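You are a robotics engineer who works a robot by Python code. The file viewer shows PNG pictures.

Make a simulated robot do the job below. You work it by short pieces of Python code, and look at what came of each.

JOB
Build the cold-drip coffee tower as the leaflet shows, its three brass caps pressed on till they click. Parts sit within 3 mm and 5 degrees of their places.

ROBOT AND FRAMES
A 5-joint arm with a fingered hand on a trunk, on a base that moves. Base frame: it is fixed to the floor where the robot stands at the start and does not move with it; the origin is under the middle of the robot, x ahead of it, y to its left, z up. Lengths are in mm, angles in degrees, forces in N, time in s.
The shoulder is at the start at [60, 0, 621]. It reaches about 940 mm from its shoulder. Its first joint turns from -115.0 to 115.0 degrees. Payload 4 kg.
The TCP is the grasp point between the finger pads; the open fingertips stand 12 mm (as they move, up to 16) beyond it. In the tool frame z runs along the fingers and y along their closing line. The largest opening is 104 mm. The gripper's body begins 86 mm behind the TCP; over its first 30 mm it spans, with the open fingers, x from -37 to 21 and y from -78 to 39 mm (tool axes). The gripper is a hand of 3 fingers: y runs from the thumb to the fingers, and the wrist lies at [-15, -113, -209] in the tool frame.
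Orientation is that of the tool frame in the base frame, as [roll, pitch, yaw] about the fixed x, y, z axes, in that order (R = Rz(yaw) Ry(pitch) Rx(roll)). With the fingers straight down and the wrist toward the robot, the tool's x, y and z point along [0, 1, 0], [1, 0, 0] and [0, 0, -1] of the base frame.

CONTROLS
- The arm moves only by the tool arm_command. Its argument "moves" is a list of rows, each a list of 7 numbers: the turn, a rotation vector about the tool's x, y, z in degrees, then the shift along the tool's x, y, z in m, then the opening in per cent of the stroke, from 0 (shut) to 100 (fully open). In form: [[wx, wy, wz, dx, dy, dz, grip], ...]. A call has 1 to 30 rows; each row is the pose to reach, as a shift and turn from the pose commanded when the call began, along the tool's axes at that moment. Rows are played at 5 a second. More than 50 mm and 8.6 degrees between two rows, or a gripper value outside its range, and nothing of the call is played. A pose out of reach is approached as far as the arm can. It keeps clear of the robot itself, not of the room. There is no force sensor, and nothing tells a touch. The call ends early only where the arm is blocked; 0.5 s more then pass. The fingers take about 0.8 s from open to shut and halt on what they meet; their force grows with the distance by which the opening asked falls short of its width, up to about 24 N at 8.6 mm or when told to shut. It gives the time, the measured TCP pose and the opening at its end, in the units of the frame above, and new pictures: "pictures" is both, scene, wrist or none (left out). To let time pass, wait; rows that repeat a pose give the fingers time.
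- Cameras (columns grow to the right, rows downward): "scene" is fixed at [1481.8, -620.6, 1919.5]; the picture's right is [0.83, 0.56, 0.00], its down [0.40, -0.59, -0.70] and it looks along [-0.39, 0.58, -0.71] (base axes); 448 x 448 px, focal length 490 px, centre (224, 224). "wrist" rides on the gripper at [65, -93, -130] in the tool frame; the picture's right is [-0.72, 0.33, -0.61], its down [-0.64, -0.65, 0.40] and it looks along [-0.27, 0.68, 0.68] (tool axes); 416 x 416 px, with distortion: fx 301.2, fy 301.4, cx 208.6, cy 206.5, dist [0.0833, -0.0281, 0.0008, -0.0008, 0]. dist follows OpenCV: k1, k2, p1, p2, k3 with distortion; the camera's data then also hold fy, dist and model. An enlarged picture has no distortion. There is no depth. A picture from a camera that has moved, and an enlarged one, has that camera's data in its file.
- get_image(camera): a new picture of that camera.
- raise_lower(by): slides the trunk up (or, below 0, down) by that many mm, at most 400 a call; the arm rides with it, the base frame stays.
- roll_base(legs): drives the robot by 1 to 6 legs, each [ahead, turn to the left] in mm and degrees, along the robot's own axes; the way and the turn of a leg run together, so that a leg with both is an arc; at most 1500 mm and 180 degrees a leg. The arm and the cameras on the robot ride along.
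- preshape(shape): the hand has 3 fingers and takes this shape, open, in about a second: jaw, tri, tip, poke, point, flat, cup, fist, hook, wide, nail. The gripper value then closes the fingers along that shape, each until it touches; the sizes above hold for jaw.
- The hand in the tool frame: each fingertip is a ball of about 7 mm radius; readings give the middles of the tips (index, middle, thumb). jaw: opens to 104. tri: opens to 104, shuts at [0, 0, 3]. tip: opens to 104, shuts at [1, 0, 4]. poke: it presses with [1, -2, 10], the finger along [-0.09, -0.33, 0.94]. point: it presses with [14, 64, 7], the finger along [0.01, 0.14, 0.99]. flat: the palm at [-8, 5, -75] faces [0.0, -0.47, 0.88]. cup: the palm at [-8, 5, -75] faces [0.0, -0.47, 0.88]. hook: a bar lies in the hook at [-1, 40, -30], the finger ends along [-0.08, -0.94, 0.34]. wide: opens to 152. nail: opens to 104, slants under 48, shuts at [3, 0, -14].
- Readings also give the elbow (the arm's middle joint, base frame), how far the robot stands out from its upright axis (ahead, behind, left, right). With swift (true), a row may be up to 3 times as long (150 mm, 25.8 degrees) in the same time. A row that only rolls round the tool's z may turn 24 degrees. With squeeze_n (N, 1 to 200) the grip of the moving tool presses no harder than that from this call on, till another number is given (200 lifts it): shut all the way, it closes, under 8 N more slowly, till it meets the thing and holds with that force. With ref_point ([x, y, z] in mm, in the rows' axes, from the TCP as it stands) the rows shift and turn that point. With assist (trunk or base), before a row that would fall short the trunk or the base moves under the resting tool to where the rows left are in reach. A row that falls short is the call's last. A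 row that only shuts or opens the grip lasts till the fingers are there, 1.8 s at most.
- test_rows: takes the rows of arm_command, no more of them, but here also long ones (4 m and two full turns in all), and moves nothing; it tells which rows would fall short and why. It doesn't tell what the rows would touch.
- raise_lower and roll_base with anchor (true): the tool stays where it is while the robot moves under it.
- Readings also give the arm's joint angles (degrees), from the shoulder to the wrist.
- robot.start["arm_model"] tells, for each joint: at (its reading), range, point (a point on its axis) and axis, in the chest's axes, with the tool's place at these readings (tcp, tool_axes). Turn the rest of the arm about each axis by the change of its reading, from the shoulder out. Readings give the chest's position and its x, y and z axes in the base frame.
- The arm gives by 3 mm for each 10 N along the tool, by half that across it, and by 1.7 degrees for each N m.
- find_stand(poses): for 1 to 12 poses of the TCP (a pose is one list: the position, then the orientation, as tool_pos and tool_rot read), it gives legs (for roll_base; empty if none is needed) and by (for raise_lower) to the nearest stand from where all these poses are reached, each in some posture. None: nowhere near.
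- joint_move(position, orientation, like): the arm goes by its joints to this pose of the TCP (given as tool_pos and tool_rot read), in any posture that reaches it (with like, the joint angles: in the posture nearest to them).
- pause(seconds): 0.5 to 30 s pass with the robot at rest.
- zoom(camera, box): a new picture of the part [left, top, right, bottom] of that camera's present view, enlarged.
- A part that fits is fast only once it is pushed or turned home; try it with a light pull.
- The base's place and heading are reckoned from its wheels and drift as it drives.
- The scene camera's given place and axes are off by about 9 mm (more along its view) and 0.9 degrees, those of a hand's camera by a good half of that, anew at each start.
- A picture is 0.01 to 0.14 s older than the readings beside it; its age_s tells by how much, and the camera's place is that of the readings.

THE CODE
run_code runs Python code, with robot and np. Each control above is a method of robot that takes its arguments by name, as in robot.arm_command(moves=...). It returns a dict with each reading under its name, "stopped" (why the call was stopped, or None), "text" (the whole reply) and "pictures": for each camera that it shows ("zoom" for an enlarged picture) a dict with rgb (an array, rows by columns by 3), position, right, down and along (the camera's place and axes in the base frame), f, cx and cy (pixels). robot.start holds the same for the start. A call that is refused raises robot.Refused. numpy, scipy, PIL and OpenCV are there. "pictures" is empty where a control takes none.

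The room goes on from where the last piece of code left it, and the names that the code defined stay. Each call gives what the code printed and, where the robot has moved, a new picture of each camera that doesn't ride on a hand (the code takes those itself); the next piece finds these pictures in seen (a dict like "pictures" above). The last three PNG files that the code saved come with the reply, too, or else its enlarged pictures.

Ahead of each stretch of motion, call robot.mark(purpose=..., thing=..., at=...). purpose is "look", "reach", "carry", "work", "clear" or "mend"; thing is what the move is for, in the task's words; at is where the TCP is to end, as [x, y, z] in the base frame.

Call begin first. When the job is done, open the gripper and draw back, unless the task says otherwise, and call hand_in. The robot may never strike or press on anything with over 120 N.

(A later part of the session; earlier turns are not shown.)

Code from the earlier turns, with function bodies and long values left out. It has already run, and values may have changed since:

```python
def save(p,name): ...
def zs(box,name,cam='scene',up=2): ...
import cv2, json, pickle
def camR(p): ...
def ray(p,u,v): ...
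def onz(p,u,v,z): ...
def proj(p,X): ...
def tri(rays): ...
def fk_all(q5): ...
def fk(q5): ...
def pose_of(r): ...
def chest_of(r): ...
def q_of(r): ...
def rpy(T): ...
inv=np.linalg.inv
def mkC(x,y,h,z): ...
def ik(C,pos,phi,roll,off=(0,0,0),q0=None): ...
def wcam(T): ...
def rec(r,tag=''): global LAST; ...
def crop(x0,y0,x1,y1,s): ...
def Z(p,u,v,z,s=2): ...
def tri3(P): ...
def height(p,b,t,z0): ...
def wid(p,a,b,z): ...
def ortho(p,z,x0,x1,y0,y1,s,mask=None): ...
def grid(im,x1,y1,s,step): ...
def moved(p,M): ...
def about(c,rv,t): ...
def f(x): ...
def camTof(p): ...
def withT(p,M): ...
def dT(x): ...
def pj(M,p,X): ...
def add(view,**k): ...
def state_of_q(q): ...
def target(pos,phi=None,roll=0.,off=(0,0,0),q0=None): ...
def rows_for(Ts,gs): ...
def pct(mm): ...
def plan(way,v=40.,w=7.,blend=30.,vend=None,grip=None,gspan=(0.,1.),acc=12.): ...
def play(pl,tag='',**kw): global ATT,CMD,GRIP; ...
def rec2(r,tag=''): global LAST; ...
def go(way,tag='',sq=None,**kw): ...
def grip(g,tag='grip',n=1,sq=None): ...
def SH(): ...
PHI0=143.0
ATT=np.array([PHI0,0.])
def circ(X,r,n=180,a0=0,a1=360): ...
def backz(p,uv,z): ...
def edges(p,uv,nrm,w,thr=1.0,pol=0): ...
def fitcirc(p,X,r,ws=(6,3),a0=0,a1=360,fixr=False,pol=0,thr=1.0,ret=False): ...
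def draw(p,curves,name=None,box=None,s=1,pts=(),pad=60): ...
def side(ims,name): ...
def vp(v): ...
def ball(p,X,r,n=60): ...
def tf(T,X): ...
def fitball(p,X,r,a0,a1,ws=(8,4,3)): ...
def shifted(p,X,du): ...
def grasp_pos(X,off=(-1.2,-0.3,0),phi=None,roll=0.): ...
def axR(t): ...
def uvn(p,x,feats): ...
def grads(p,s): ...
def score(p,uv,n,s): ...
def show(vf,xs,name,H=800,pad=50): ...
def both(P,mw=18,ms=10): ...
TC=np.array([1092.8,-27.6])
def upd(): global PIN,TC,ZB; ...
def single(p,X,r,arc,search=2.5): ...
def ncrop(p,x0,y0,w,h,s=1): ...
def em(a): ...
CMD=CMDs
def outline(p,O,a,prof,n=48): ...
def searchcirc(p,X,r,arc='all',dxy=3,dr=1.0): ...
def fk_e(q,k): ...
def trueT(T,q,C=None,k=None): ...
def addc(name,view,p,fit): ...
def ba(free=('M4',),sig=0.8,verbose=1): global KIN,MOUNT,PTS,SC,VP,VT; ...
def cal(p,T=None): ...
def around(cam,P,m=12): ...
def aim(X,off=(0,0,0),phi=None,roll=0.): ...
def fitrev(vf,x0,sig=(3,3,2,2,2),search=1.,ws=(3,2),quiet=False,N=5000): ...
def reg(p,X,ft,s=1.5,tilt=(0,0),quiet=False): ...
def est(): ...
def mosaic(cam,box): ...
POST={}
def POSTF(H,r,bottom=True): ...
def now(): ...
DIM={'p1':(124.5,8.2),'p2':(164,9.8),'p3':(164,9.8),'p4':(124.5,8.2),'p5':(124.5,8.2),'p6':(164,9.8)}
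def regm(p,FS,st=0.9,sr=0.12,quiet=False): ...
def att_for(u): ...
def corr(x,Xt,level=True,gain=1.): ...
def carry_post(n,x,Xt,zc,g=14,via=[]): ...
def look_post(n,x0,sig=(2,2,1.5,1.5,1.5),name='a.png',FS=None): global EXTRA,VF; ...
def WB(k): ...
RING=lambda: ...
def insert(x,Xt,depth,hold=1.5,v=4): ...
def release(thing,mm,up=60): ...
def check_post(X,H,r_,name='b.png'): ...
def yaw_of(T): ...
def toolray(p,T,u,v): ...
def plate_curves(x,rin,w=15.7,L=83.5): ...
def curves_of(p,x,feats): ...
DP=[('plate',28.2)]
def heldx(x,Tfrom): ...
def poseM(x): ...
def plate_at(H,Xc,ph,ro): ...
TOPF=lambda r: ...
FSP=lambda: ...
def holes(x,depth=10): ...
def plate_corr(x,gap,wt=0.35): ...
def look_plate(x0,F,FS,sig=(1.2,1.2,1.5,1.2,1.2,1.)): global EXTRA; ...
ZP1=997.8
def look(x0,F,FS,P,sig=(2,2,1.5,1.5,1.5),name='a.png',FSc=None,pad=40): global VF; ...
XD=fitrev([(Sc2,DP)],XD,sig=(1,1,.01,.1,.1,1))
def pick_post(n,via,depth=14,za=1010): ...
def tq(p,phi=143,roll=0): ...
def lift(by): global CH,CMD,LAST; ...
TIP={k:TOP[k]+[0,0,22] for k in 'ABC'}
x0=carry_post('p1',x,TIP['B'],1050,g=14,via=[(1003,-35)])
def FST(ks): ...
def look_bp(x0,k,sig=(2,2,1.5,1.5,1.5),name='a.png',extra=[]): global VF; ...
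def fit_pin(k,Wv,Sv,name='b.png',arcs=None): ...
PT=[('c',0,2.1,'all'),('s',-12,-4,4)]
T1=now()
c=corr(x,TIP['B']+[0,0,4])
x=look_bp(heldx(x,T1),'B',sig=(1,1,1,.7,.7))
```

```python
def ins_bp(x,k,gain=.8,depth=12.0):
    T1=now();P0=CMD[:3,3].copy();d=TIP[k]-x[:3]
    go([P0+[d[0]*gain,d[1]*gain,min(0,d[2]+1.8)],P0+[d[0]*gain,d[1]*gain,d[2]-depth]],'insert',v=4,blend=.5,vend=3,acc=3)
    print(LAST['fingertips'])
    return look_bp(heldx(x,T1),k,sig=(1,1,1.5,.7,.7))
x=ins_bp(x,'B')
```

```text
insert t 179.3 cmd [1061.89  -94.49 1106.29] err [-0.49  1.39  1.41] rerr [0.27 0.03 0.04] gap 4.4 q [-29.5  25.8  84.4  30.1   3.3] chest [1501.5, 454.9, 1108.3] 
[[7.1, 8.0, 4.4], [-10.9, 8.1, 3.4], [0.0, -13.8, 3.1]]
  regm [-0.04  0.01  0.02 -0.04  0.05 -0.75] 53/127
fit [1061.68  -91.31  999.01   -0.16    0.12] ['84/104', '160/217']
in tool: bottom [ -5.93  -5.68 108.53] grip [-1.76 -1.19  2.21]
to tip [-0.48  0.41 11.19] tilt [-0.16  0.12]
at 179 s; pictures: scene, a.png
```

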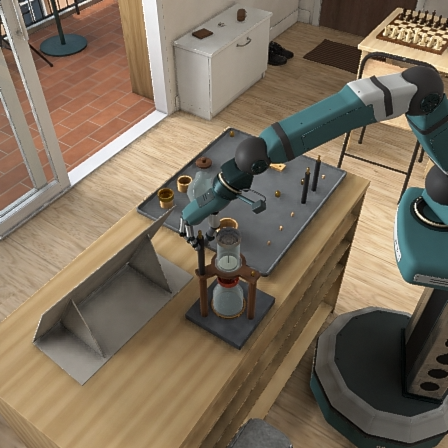

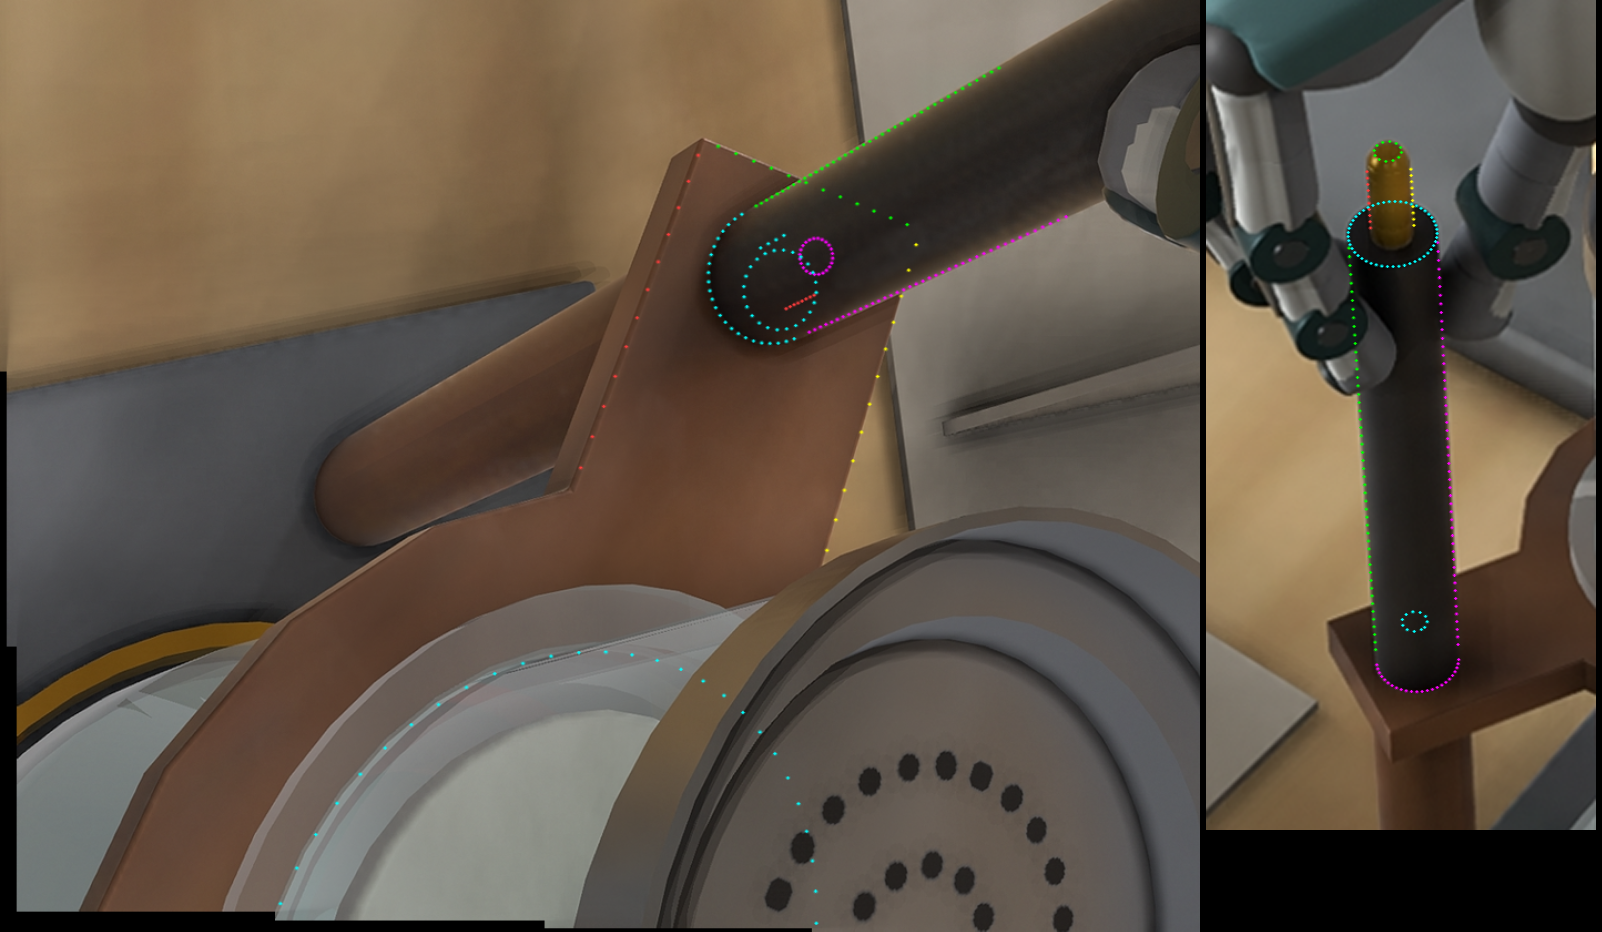

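```python
release('black post',34,up=70)
x=look_bp(x,'B',sig=(1,1,1.5,.7,.7));XB=x.copy()
print('top',x[:3]+axR(x[3:])@[0,0,124.5])
```

```text
open t 180.5 cmd [1061.89  -94.49 1106.29] err [ 0.61  1.79 -1.39] rerr [ 0.28 -0.11  0.04] gap 34.7 q [-29.5  25.9  84.5  30.    3.4] chest [1501.4, 454.6, 1108.2] 
tips [[6.1, 24.1, 4.0], [-10.9, 24.7, 3.8], [-0.5, -25.8, 2.6]]
  regm [-0.03  0.05  0.02  0.41  0.23  0.13] 53/128
fit [1061.49  -91.05  998.44   -0.12    0.09] ['73/104', '165/217']
in tool: bottom [ -6.53  -5.13 107.35] grip [-2.24 -0.69  1.03]
to tip [-0.29  0.15 11.76] tilt [-0.12  0.09]
top [1061.69  -90.8  1122.94]
at 180 s; pictures: scene, a.png
```

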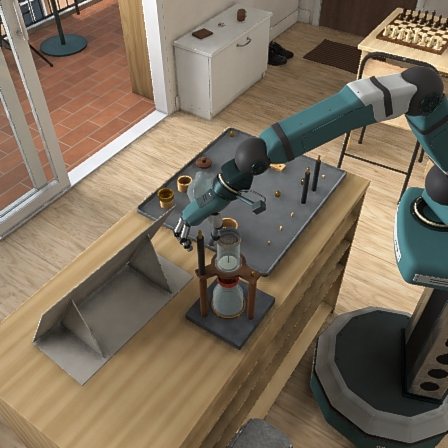

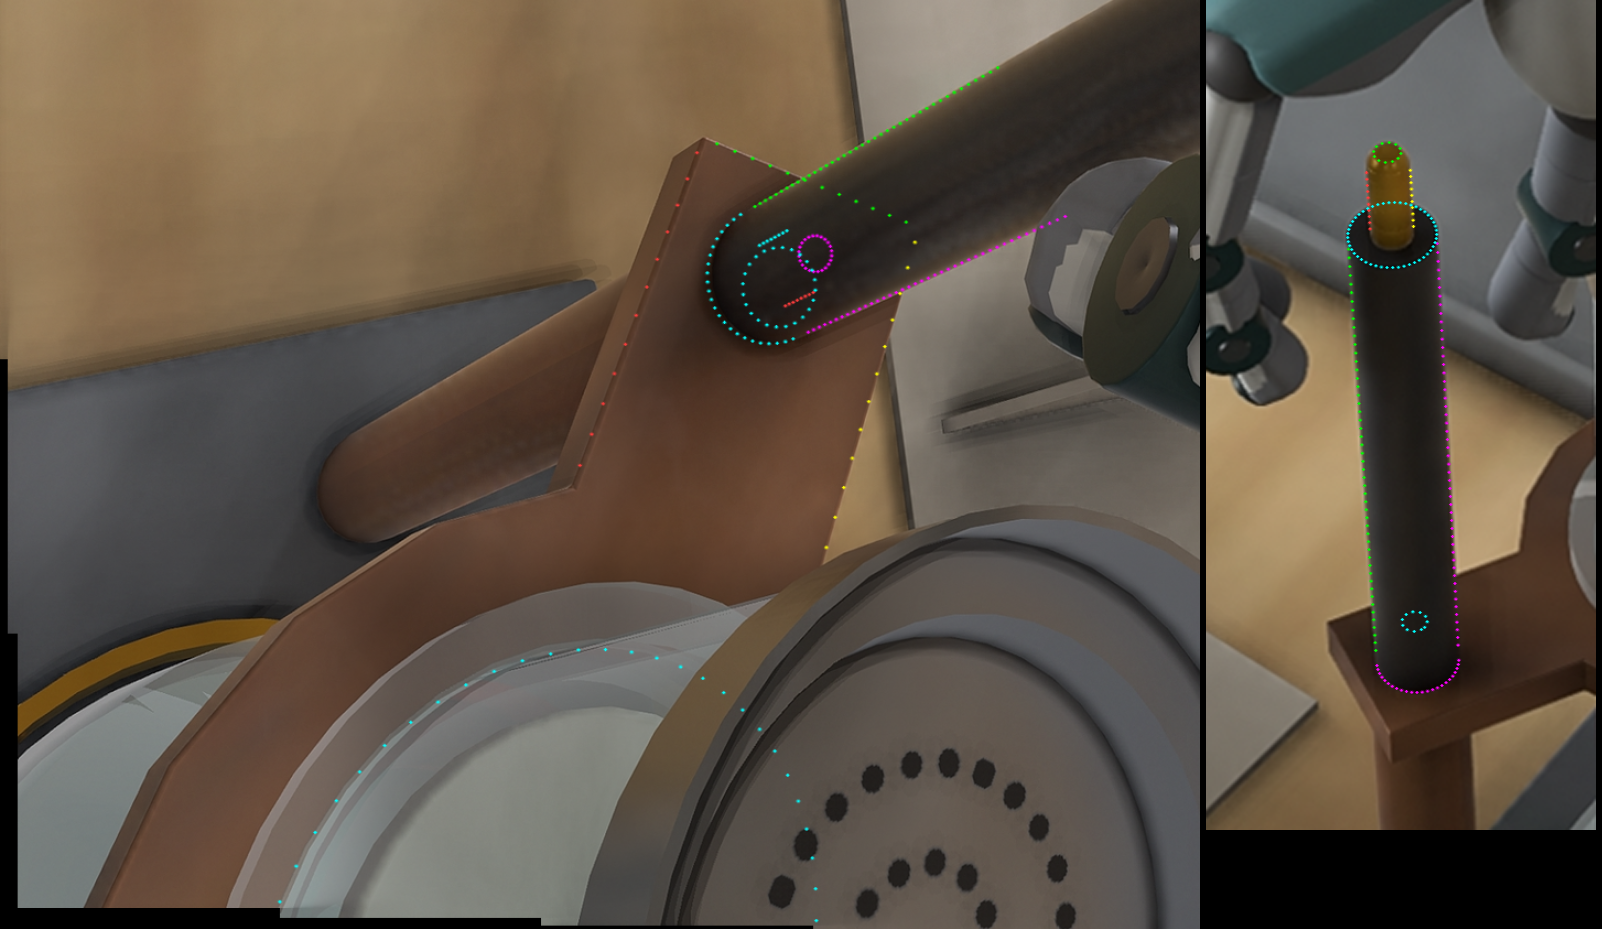

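```python
def pick_post(n,via,depth=14,za=1010):
    H,r_=DIM[n];G=aim(POST[n]+[0,0,H-depth],(-2.0,-1.2,0))
    robot.mark(purpose='reach',thing='black post',at=list(G))
    go(via+[(G+[0,0,za-G[2]],PHI0,0.),G],'to '+n,v=42,blend=[22]+[60]*(len(via)-1)+[35],grip=pct(42),gspan=(.3,.7),vend=5)
    return look_post(n,np.r_[POST[n],0,0],sig=(1.5,1.5,.3,.3,.3))
P0=CMD[:3,3].copy()
x=pick_post('p4',[(P0+[0,0,85],*ATT),(np.array([1040,150,1170.]),PHI0,0.)],za=1025)
print(x[:3]-POST['p4'])
xb=check_post(XB[:3],124.5,8.2)
```

```text
to p4 t 185.1 cmd [1048.6   455.51  916.46] err [-0.5  -0.51 -0.36] rerr [ 0.02  0.1  -0.02] gap 40.8 q [ 28.4  11.7 144.1 -12.9   0. ] chest [1501.5, 454.7, 1108.2] 
fit [1051.31  456.44  807.     -0.2     0.  ] ['56/104', '186/217']
in tool: bottom [ -1.98  -1.9  109.94] grip [-2.03 -1.79 14.44]
[ 0.25 -0.66  0.2 ]
fit [1061.54  -91.07  998.44   -0.14    0.08] ['164/217']
post foot off [ 0.04 -0.02  0.  ] top off [ 0.22  0.3  -0.  ]
at 185 s; pictures: scene, a.png, b.png
```

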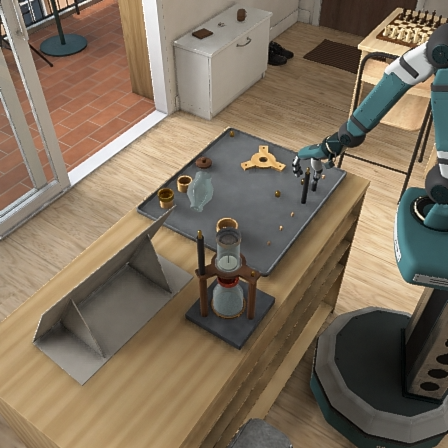

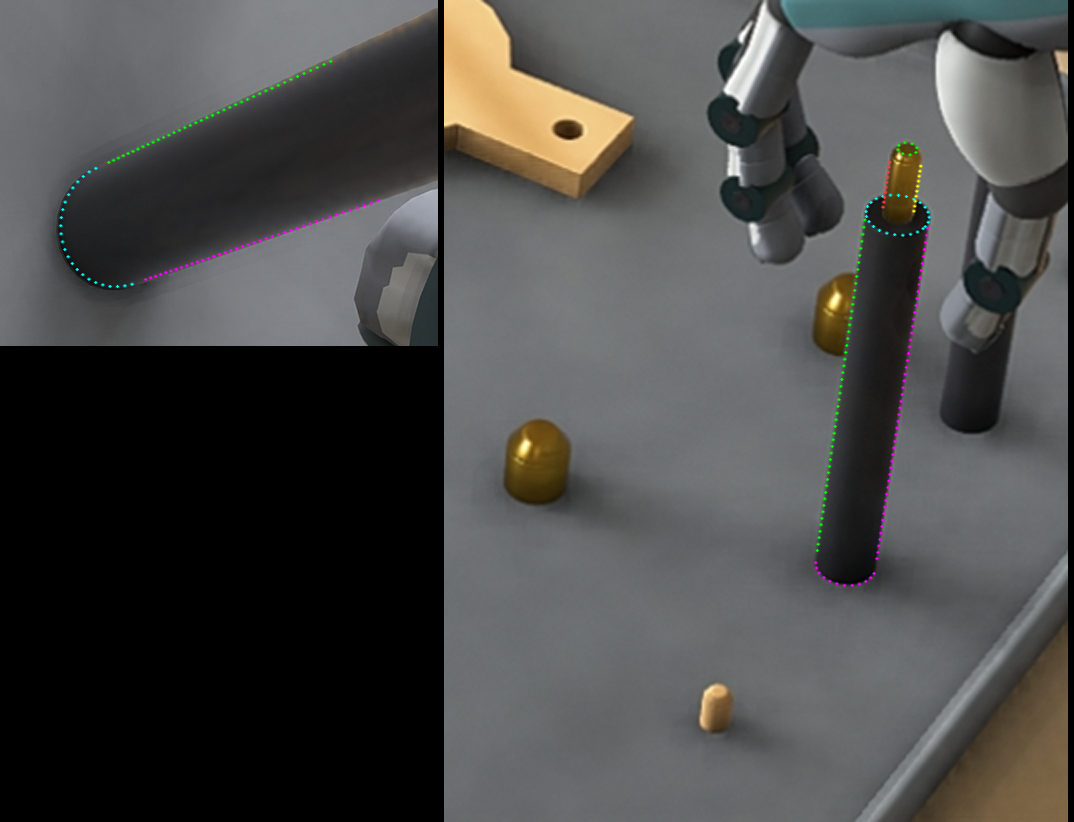

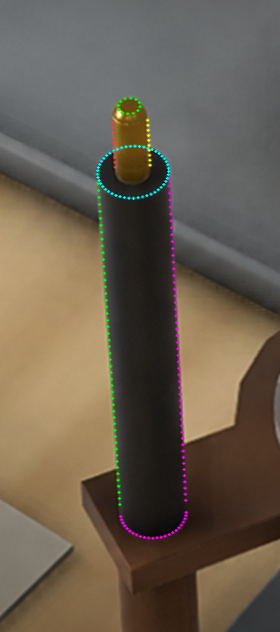

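```python
r=grip(0,sq=14)
x=look_post('p4',x,sig=(1,1,.3,.7,.7),name='b.png');print(x)
assert abs(LAST['fingertips'][2][1]+14.5)<2.5
x0=carry_post('p4',x,TIP['C'],1048,g=14,via=[(1090,230),(1170,50)])
x=look_bp(x0,'C')
pC=fit_pin('C',VF[0][0],VF[1][0],arcs=[('s',-12,-4,4)])
```

```text
grip t 186.8 cmd [1048.6   455.51  916.46] err [-0.7  -0.51 -0.56] rerr [ 0.02  0.1  -0.02] gap 8.2 q [ 28.4  11.7 144.  -12.8   0. ] chest [1501.3, 454.8, 1108.2] 
tips [[5.2, 11.6, 4.2], [-10.7, 8.1, 4.2], [-0.1, -14.5, 3.0]]
fit [1051.5   457.08  807.2    -0.24   -1.36] ['70/104', '171/217']
in tool: bottom [ -2.64  -2.33 109.8 ] grip [-2.53  0.04 14.33]
[1051.5   457.08  807.2    -0.24   -1.36]
Traceback (most recent call last):
  File "code112", line 4, in <module>
    x0=carry_post('p4',x,TIP['C'],1048,g=14,via=[(1090,230),(1170,50)])
  File "code56", line 41, in carry_post
    go([[P0[0],P0[1],top]]+[[a,b,top] for a,b in via]+[[P[0],P[1],top],P],'carry '+n,v=42,blend=[35]+[60]*len(via)+[40],vend=5)
    ~~^^^^^^^^^^^^^^^^^^^^^^^^^^^^^^^^^^^^^^^^^^^^^^^^^^^^^^^^^^^^^^^^^^^^^^^^^^^^^^^^^^^^^^^^^^^^^^^^^^^^^^^^^^^^^^^^^^^^^^^^^
Exception: out of reach [1056.94  410.04 1157.8 ] [ 21.87 -18.5  126.66  34.84   0.  ]
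at 187 s; pictures: scene, b.png
```

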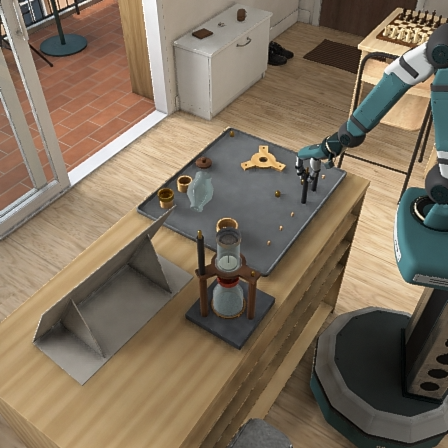

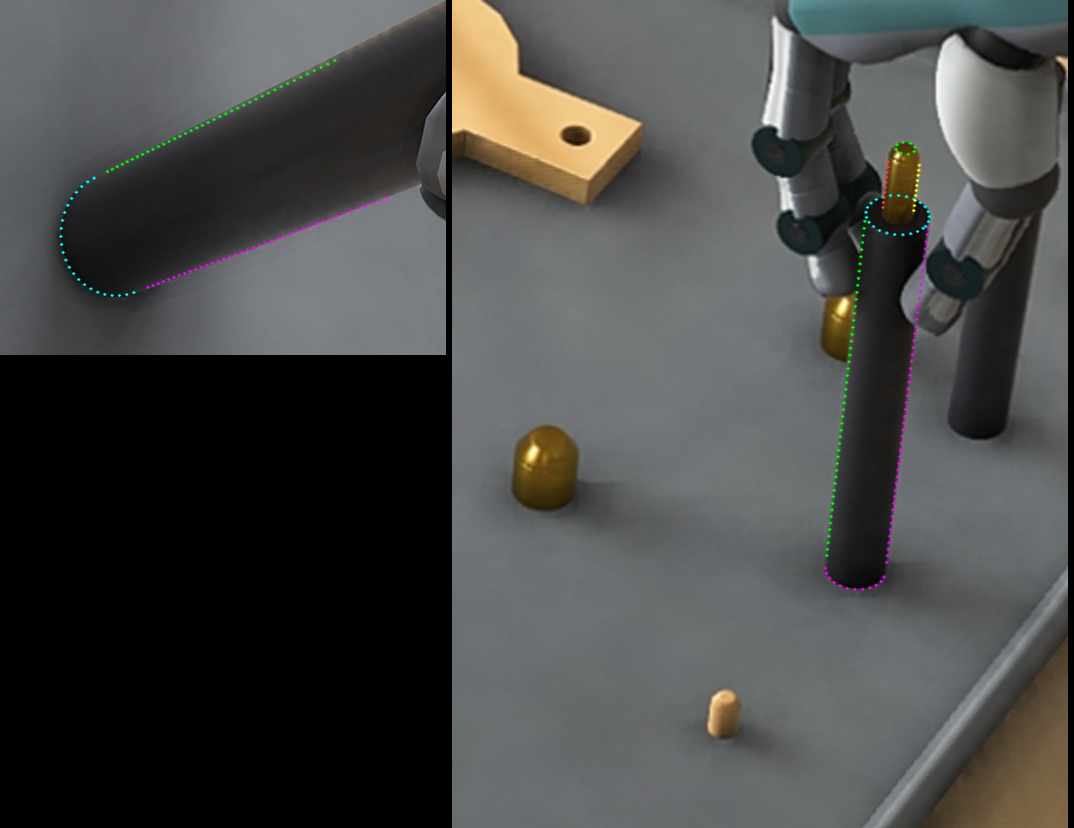

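```python
def carry_bp(x,k,via,g=14,up=95):
    I=inv(now());off=tf(I,x[:3]);P=aim(TIP[k]+[0,0,g],off);P0=CMD[:3,3].copy();Tg=now()
    way=[P0+[0,0,up]]+via+[[P[0],P[1],1165],P];kw=dict(v=42,blend=[45]+[70]*len(via)+[28],vend=5)
    plan(way,**kw)
    robot.mark(purpose='carry',thing='black post',at=list(P-[0,0,g+12]))
    go(way,'carry',**kw);print(LAST['fingertips'])
    return heldx(x,Tg)
x0=carry_bp(x,'C',[[1065,260,1100],[1165,60,1162]])
x=look_bp(x0,'C')
pC=fit_pin('C',VF[0][0],VF[1][0],arcs=[('s',-12,-4,4)])
```

```text
carry t 190.8 cmd [1163.07  -29.65 1133.57] err [ 0.53  1.55 -1.07] rerr [ 0.18 -0.11  0.2 ] gap 7.3 q [-34.1   8.  103.9  31.2   0. ] chest [1501.4, 454.7, 1108.2] 
[[5.2, 11.6, 4.2], [-10.7, 8.1, 4.2], [0.4, -12.5, 3.6]]
  regm [-0.08  0.01  0.05 -0.14  0.44 -0.51] 143/244
fit [1161.43  -19.42 1023.5     3.95    0.59] ['85/104', '163/217']
in tool: bottom [ -7.54  -5.2  109.52] grip [-2.29  0.07  3.28]
to tip [  1.92  -5.9  -13.3 ] tilt [3.95 0.59]
fit [1164.05  -25.62 1010.03   -0.     -0.  ] ['3/16', '26/40']
pin C [ 0.7  -0.31 -0.17]
at 191 s; pictures: scene, a.png, b.png
```

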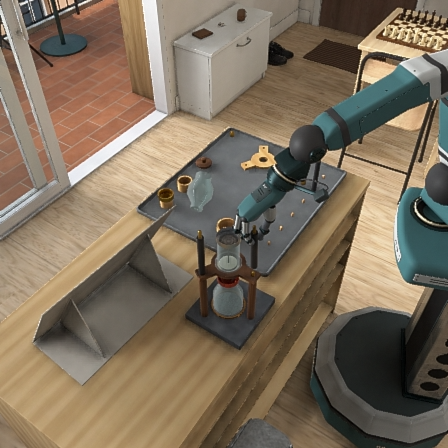

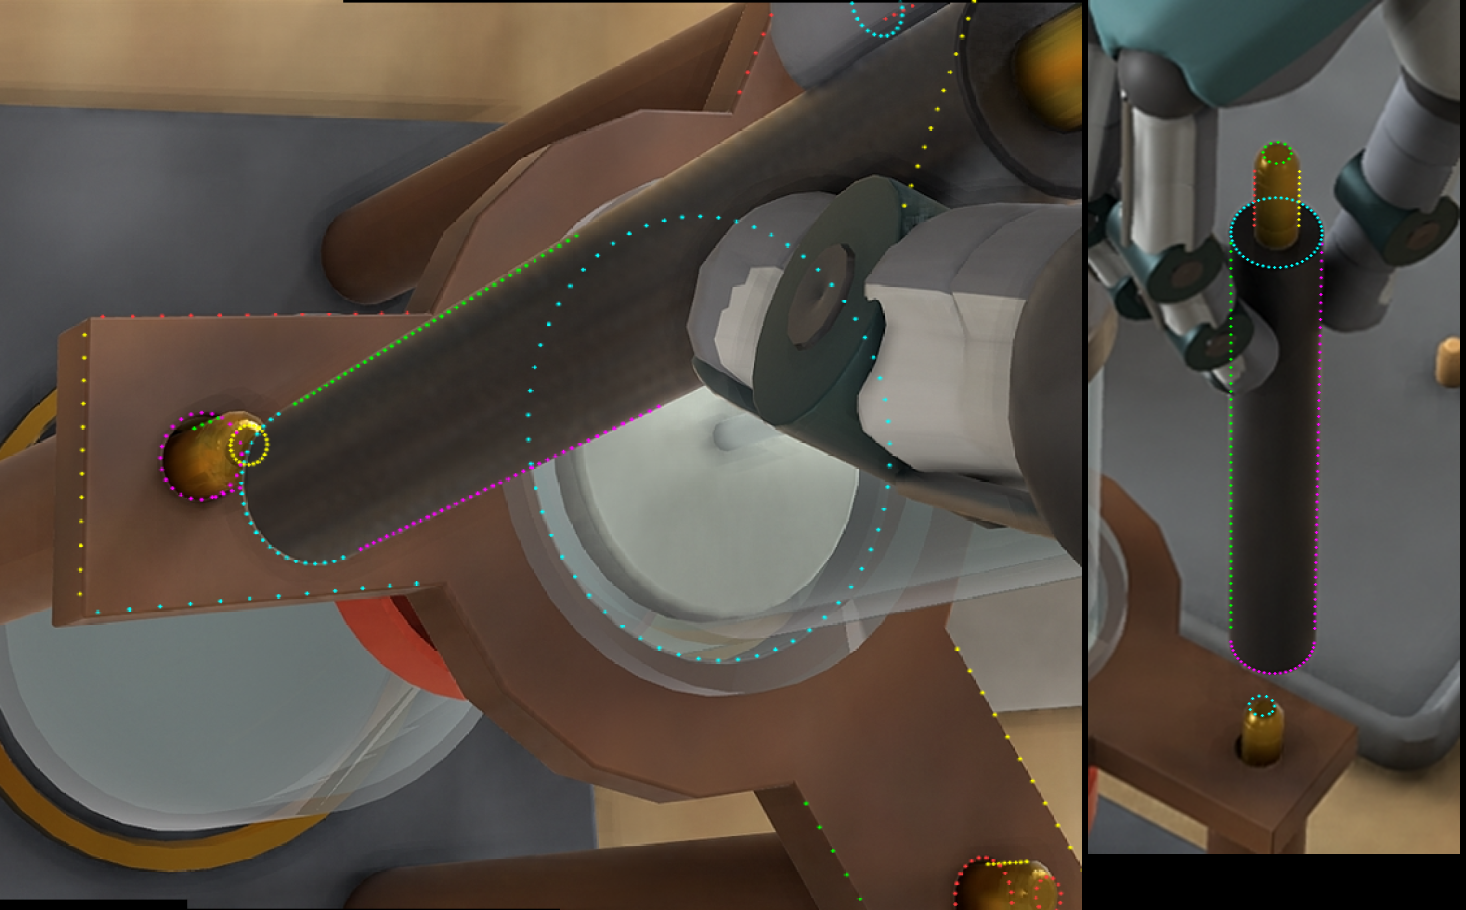

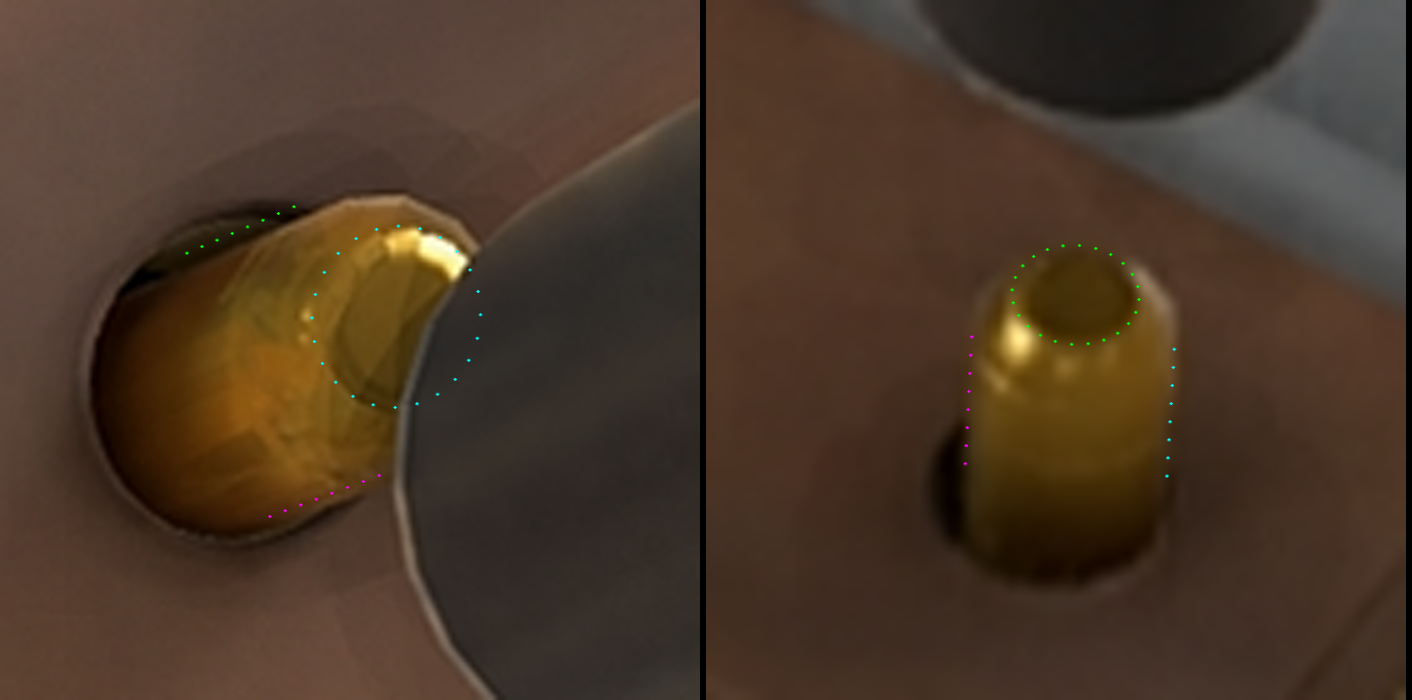

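```python
TIP['C']=np.array([1164.1,-25.55,1010.1])
T1=now();c=corr(x,TIP['C']+[0,0,4]);print(c)
r=go([c],'correct',v=6,w=2,vend=3)
x=look_bp(heldx(x,T1),'C',sig=(1,1,1,.7,.7))
```

```text
(array([1164.56,  -28.35, 1124.52]), np.float64(139.93803771557893), np.float64(4.125824145941475))
correct t 191.8 cmd [1164.56  -28.35 1124.52] err [ 1.94  0.35 -0.72] rerr [-0.26  0.15 -0.15] gap 7.3 q [-33.8   6.4 108.6  24.7   4.3] chest [1501.5, 454.8, 1108.2] 
  regm [-0.03  0.08 -0.04  0.32 -0.02 -0.57] 115/220
fit [1163.64  -26.68 1016.44   -0.31    0.2 ] ['90/104', '152/217']
in tool: bottom [ -7.61  -4.67 107.68] grip [-2.26  0.52  1.44]
to tip [ 0.46  1.13 -6.34] tilt [-0.31  0.2 ]
at 192 s; pictures: scene, a.png
```

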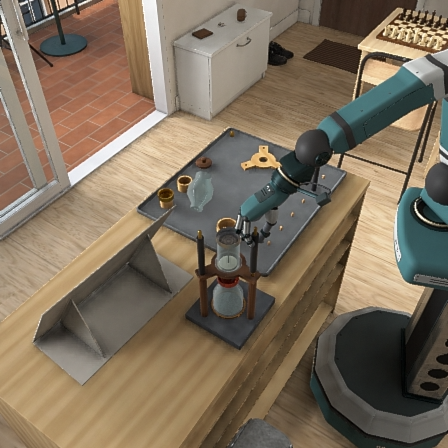

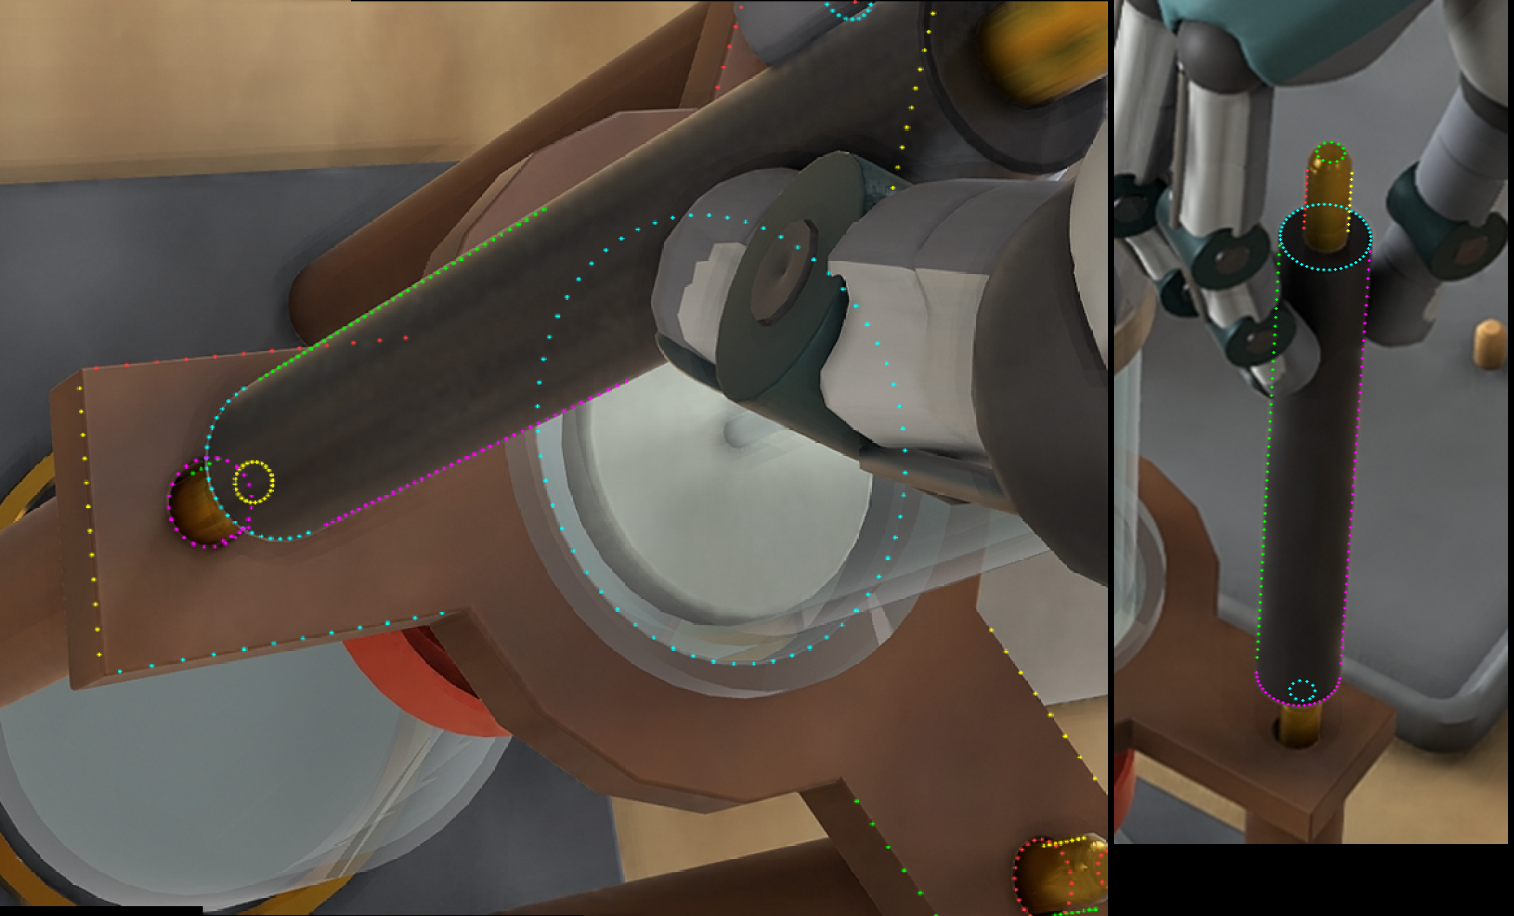

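```python
x=ins_bp(x,'C',gain=.7,depth=10.8)
```

```text
insert t 193.0 cmd [1164.88  -27.56 1107.39] err [ 0.52  0.96 -1.49] rerr [-0.12  0.17 -0.12] gap 7.2 q [-33.8   7.3 110.5  21.9   4.2] chest [1501.4, 454.7, 1108.3] 
[[5.2, 11.6, 4.2], [-10.7, 8.1, 4.2], [0.4, -12.5, 3.6]]
  regm [ 0.01  0.01 -0.08  0.1  -0.05 -1.18] 94/218
fit [1164.84  -25.83  998.07   -0.27   -0.51] ['78/104', '155/217']
in tool: bottom [ -6.4   -5.35 108.51] grip [-2.19  0.63  2.26]
to tip [-0.74  0.28 12.03] tilt [-0.27 -0.51]
at 193 s; pictures: scene, a.png
```

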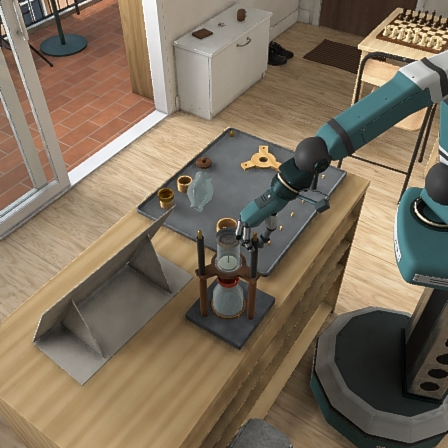

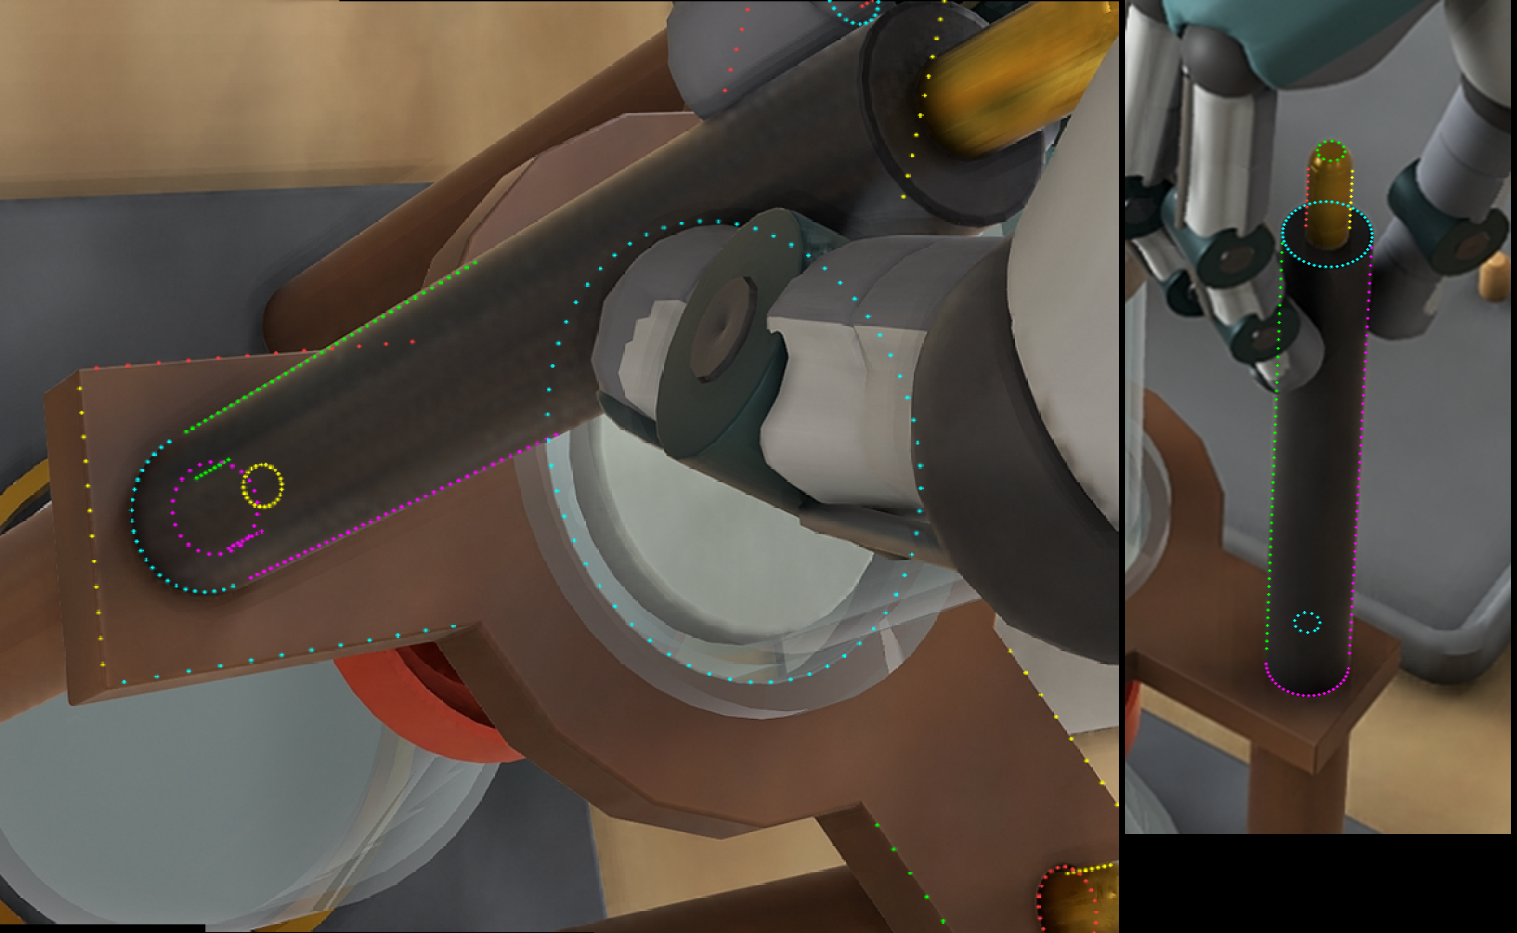

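```python
release('black post',34,up=70)
x=look_bp(x,'C',sig=(1,1,1.5,.7,.7),name='c.png');XCp=x.copy()
assert abs(x[2]-998)<1.5 and np.abs(x[3:]).max()<1.5
P0=CMD[:3,3].copy()
x=pick_post('p5',[(P0+[0,0,85],*ATT),(np.array([1070,200,1140.]),PHI0,0.)],za=1025)
print(x[:3]-POST['p5'])
xb=check_post(XCp[:3],124.5,8.2)
```

```text
open t 194.2 cmd [1164.88  -27.56 1107.39] err [ 0.62  0.86 -1.79] rerr [-0.12  0.17 -0.12] gap 34.2 q [-33.8   7.3 110.5  21.9   4.2] chest [1501.4, 454.6, 1108.2] 
tips [[6.3, 23.6, 4.1], [-10.9, 25.1, 3.7], [0.2, -24.7, 2.9]]
  regm [-0.05  0.06 -0.01 -0.12 -0.14 -1.32] 94/218
fit [1164.82  -25.73  997.78   -0.1    -0.  ] ['82/104', '150/217']
in tool: bottom [ -6.53  -5.43 108.69] grip [-1.38  0.23  2.46]
to tip [-0.72  0.18 12.32] tilt [-0.1 -0. ]
to p5 t 199.1 cmd [1045.99  530.75  916.44] err [ 0.71  0.65 -1.74] rerr [-0.03  0.22 -0.14] gap 40.9 q [ 38.9  13.4 141.6 -12.2   0.1] chest [1501.5, 454.8, 1108.2] 
fit [1049.44  531.51  806.73   -0.21   -0.32] ['76/104', '133/217']
in tool: bottom [ -1.77  -2.32 109.48] grip [-1.58 -1.5  13.99]
[ 0.73 -0.37 -0.07]
fit [1164.55  -25.69  997.78   -0.14    0.19] ['142/217']
post foot off [-0.27  0.04  0.  ] top off [ 0.15  0.34 -0.  ]
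at 199 s; pictures: scene, c.png, a.png, b.png
```

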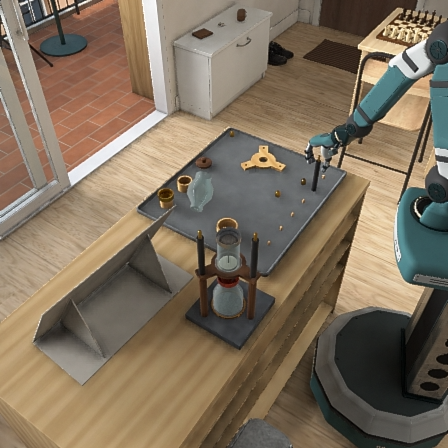

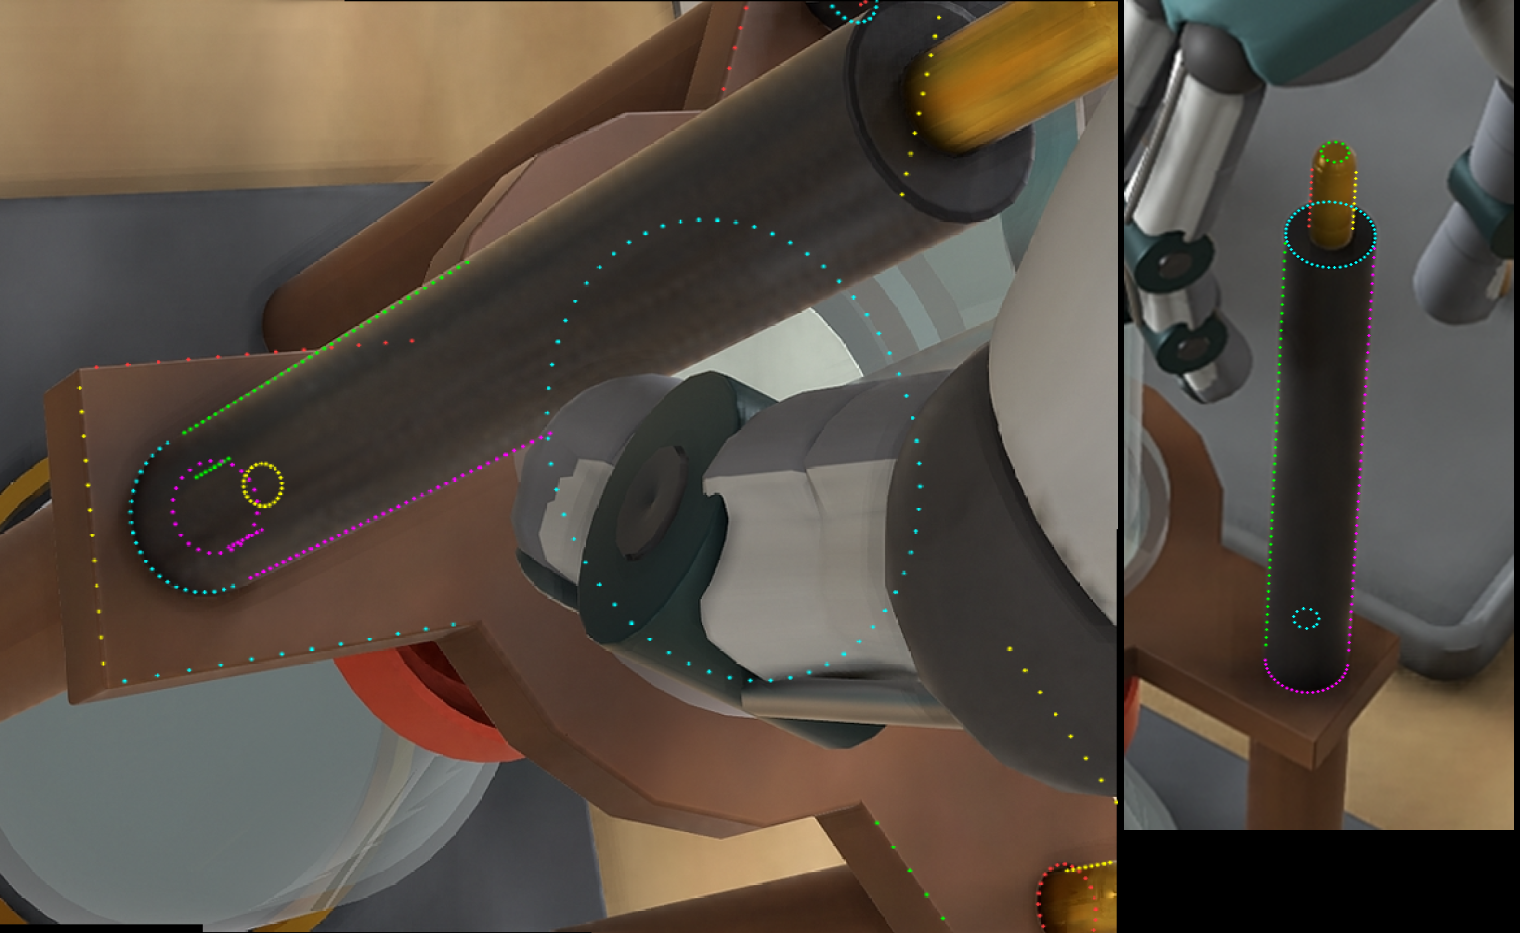

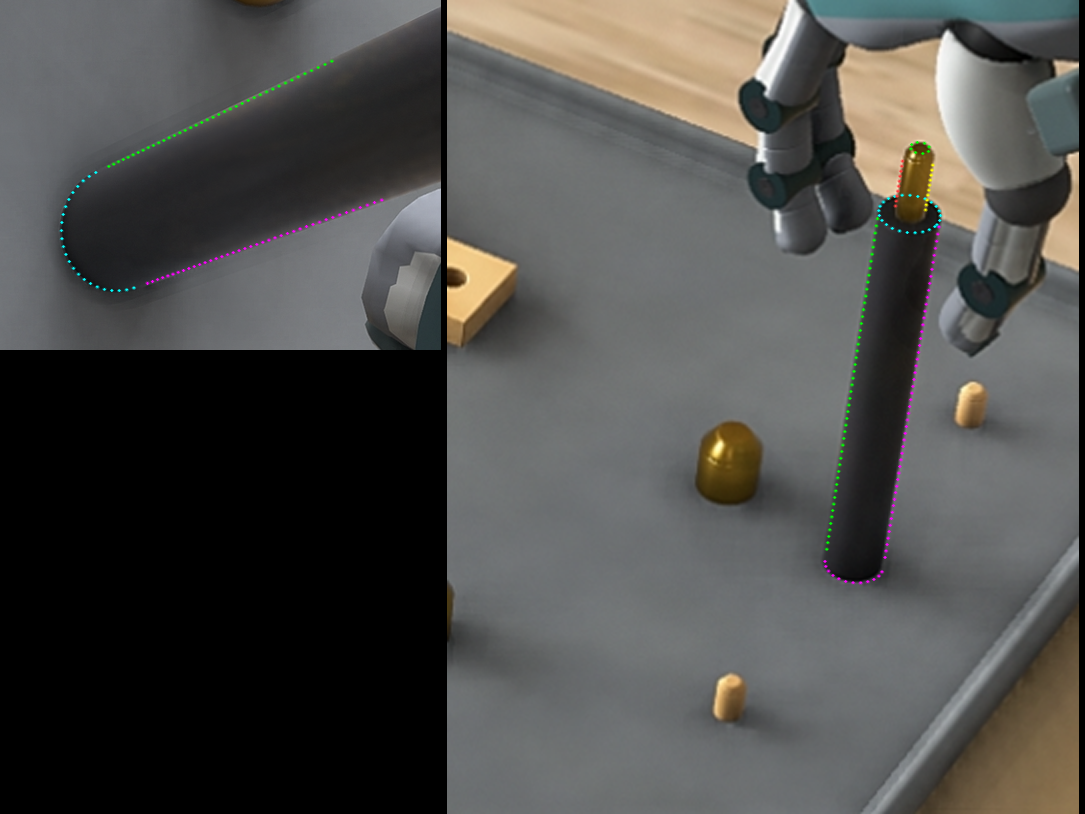

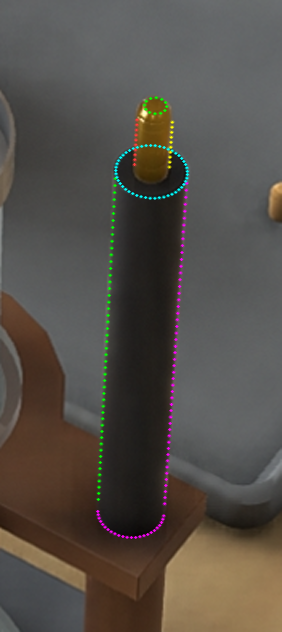

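```python
W_p5=mosaic('wrist',[0,0,416,416])
r=grip(0,sq=14)
x=look_post('p5',x,sig=(1,1,.3,.7,.7),name='b.png');print(x)
assert abs(LAST['fingertips'][2][1]+14.5)<2.5
off=np.array([-7,-5.4,108.7]);P=aim(TIP['A']+[0,0,15],off,140.,3.8);P0=CMD[:3,3].copy()
way=[(P0+[0,0,95],PHI0,0.),(np.array([1035,300,1090.]),141.5,2.),(np.array([P[0],P[1]+10,1170]),140.,3.8),(P,140.,3.8)];kw=dict(v=42,blend=[45,70,30],vend=5)
plan(way,**kw)
robot.mark(purpose='carry',thing='black post',at=list(P-[0,0,27]))
r=go(way,'carry',**kw);print(LAST['fingertips'])
x=look_bp(np.r_[tf(now(),off),0,0],'A',sig=(2.5,2.5,1.5,1.8,1.8))
pA=fit_pin('A',VF[0][0],VF[1][0],arcs=[('s',-12,-4,4)])
```

```text
grip t 200.8 cmd [1045.99  530.75  916.44] err [ 0.51  0.65 -2.04] rerr [-0.03  0.22 -0.14] gap 8.1 q [ 38.9  13.4 141.6 -12.3   0.1] chest [1501.3, 454.8, 1108.2] 
tips [[5.7, 10.8, 2.9], [-11.4, 8.1, 3.5], [0.1, -14.0, 2.4]]
fit [1049.62  532.1   806.7    -0.31   -1.97] ['46/104', '165/217']
in tool: bottom [ -2.41  -2.64 109.49] grip [-1.61  0.95 14.07]
[1049.62  532.1   806.7    -0.31   -1.97]
carry t 204.9 cmd [1056.85   29.6  1133.77] err [ 0.85  1.3  -1.17] rerr [ 0.14 -0.07  0.24] gap 7.0 q [-21.3   9.4 103.2  27.6   3.7] chest [1501.4, 454.7, 1108.2] 
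[[5.7, 10.8, 2.9], [-10.8, 6.7, 4.4], [0.1, -12.6, 2.8]]
  regm [-0.12  0.03  0.05  0.31  0.73 -0.65] 89/172
fit [1059.12   29.87 1024.3    -1.49   -1.03] ['64/104', '107/217']
in tool: bottom [ -3.39  -4.86 108.82] grip [-1.97 -0.1   2.44]
to tip [ -2.57   2.02 -14.1 ] tilt [-1.49 -1.03]
fit [1059.64   32.57 1010.36   -0.     -0.  ] ['8/16', '12/40']
pin A [3.1  0.69 0.16]
at 205 s; pictures: scene, a.png, b.png
```

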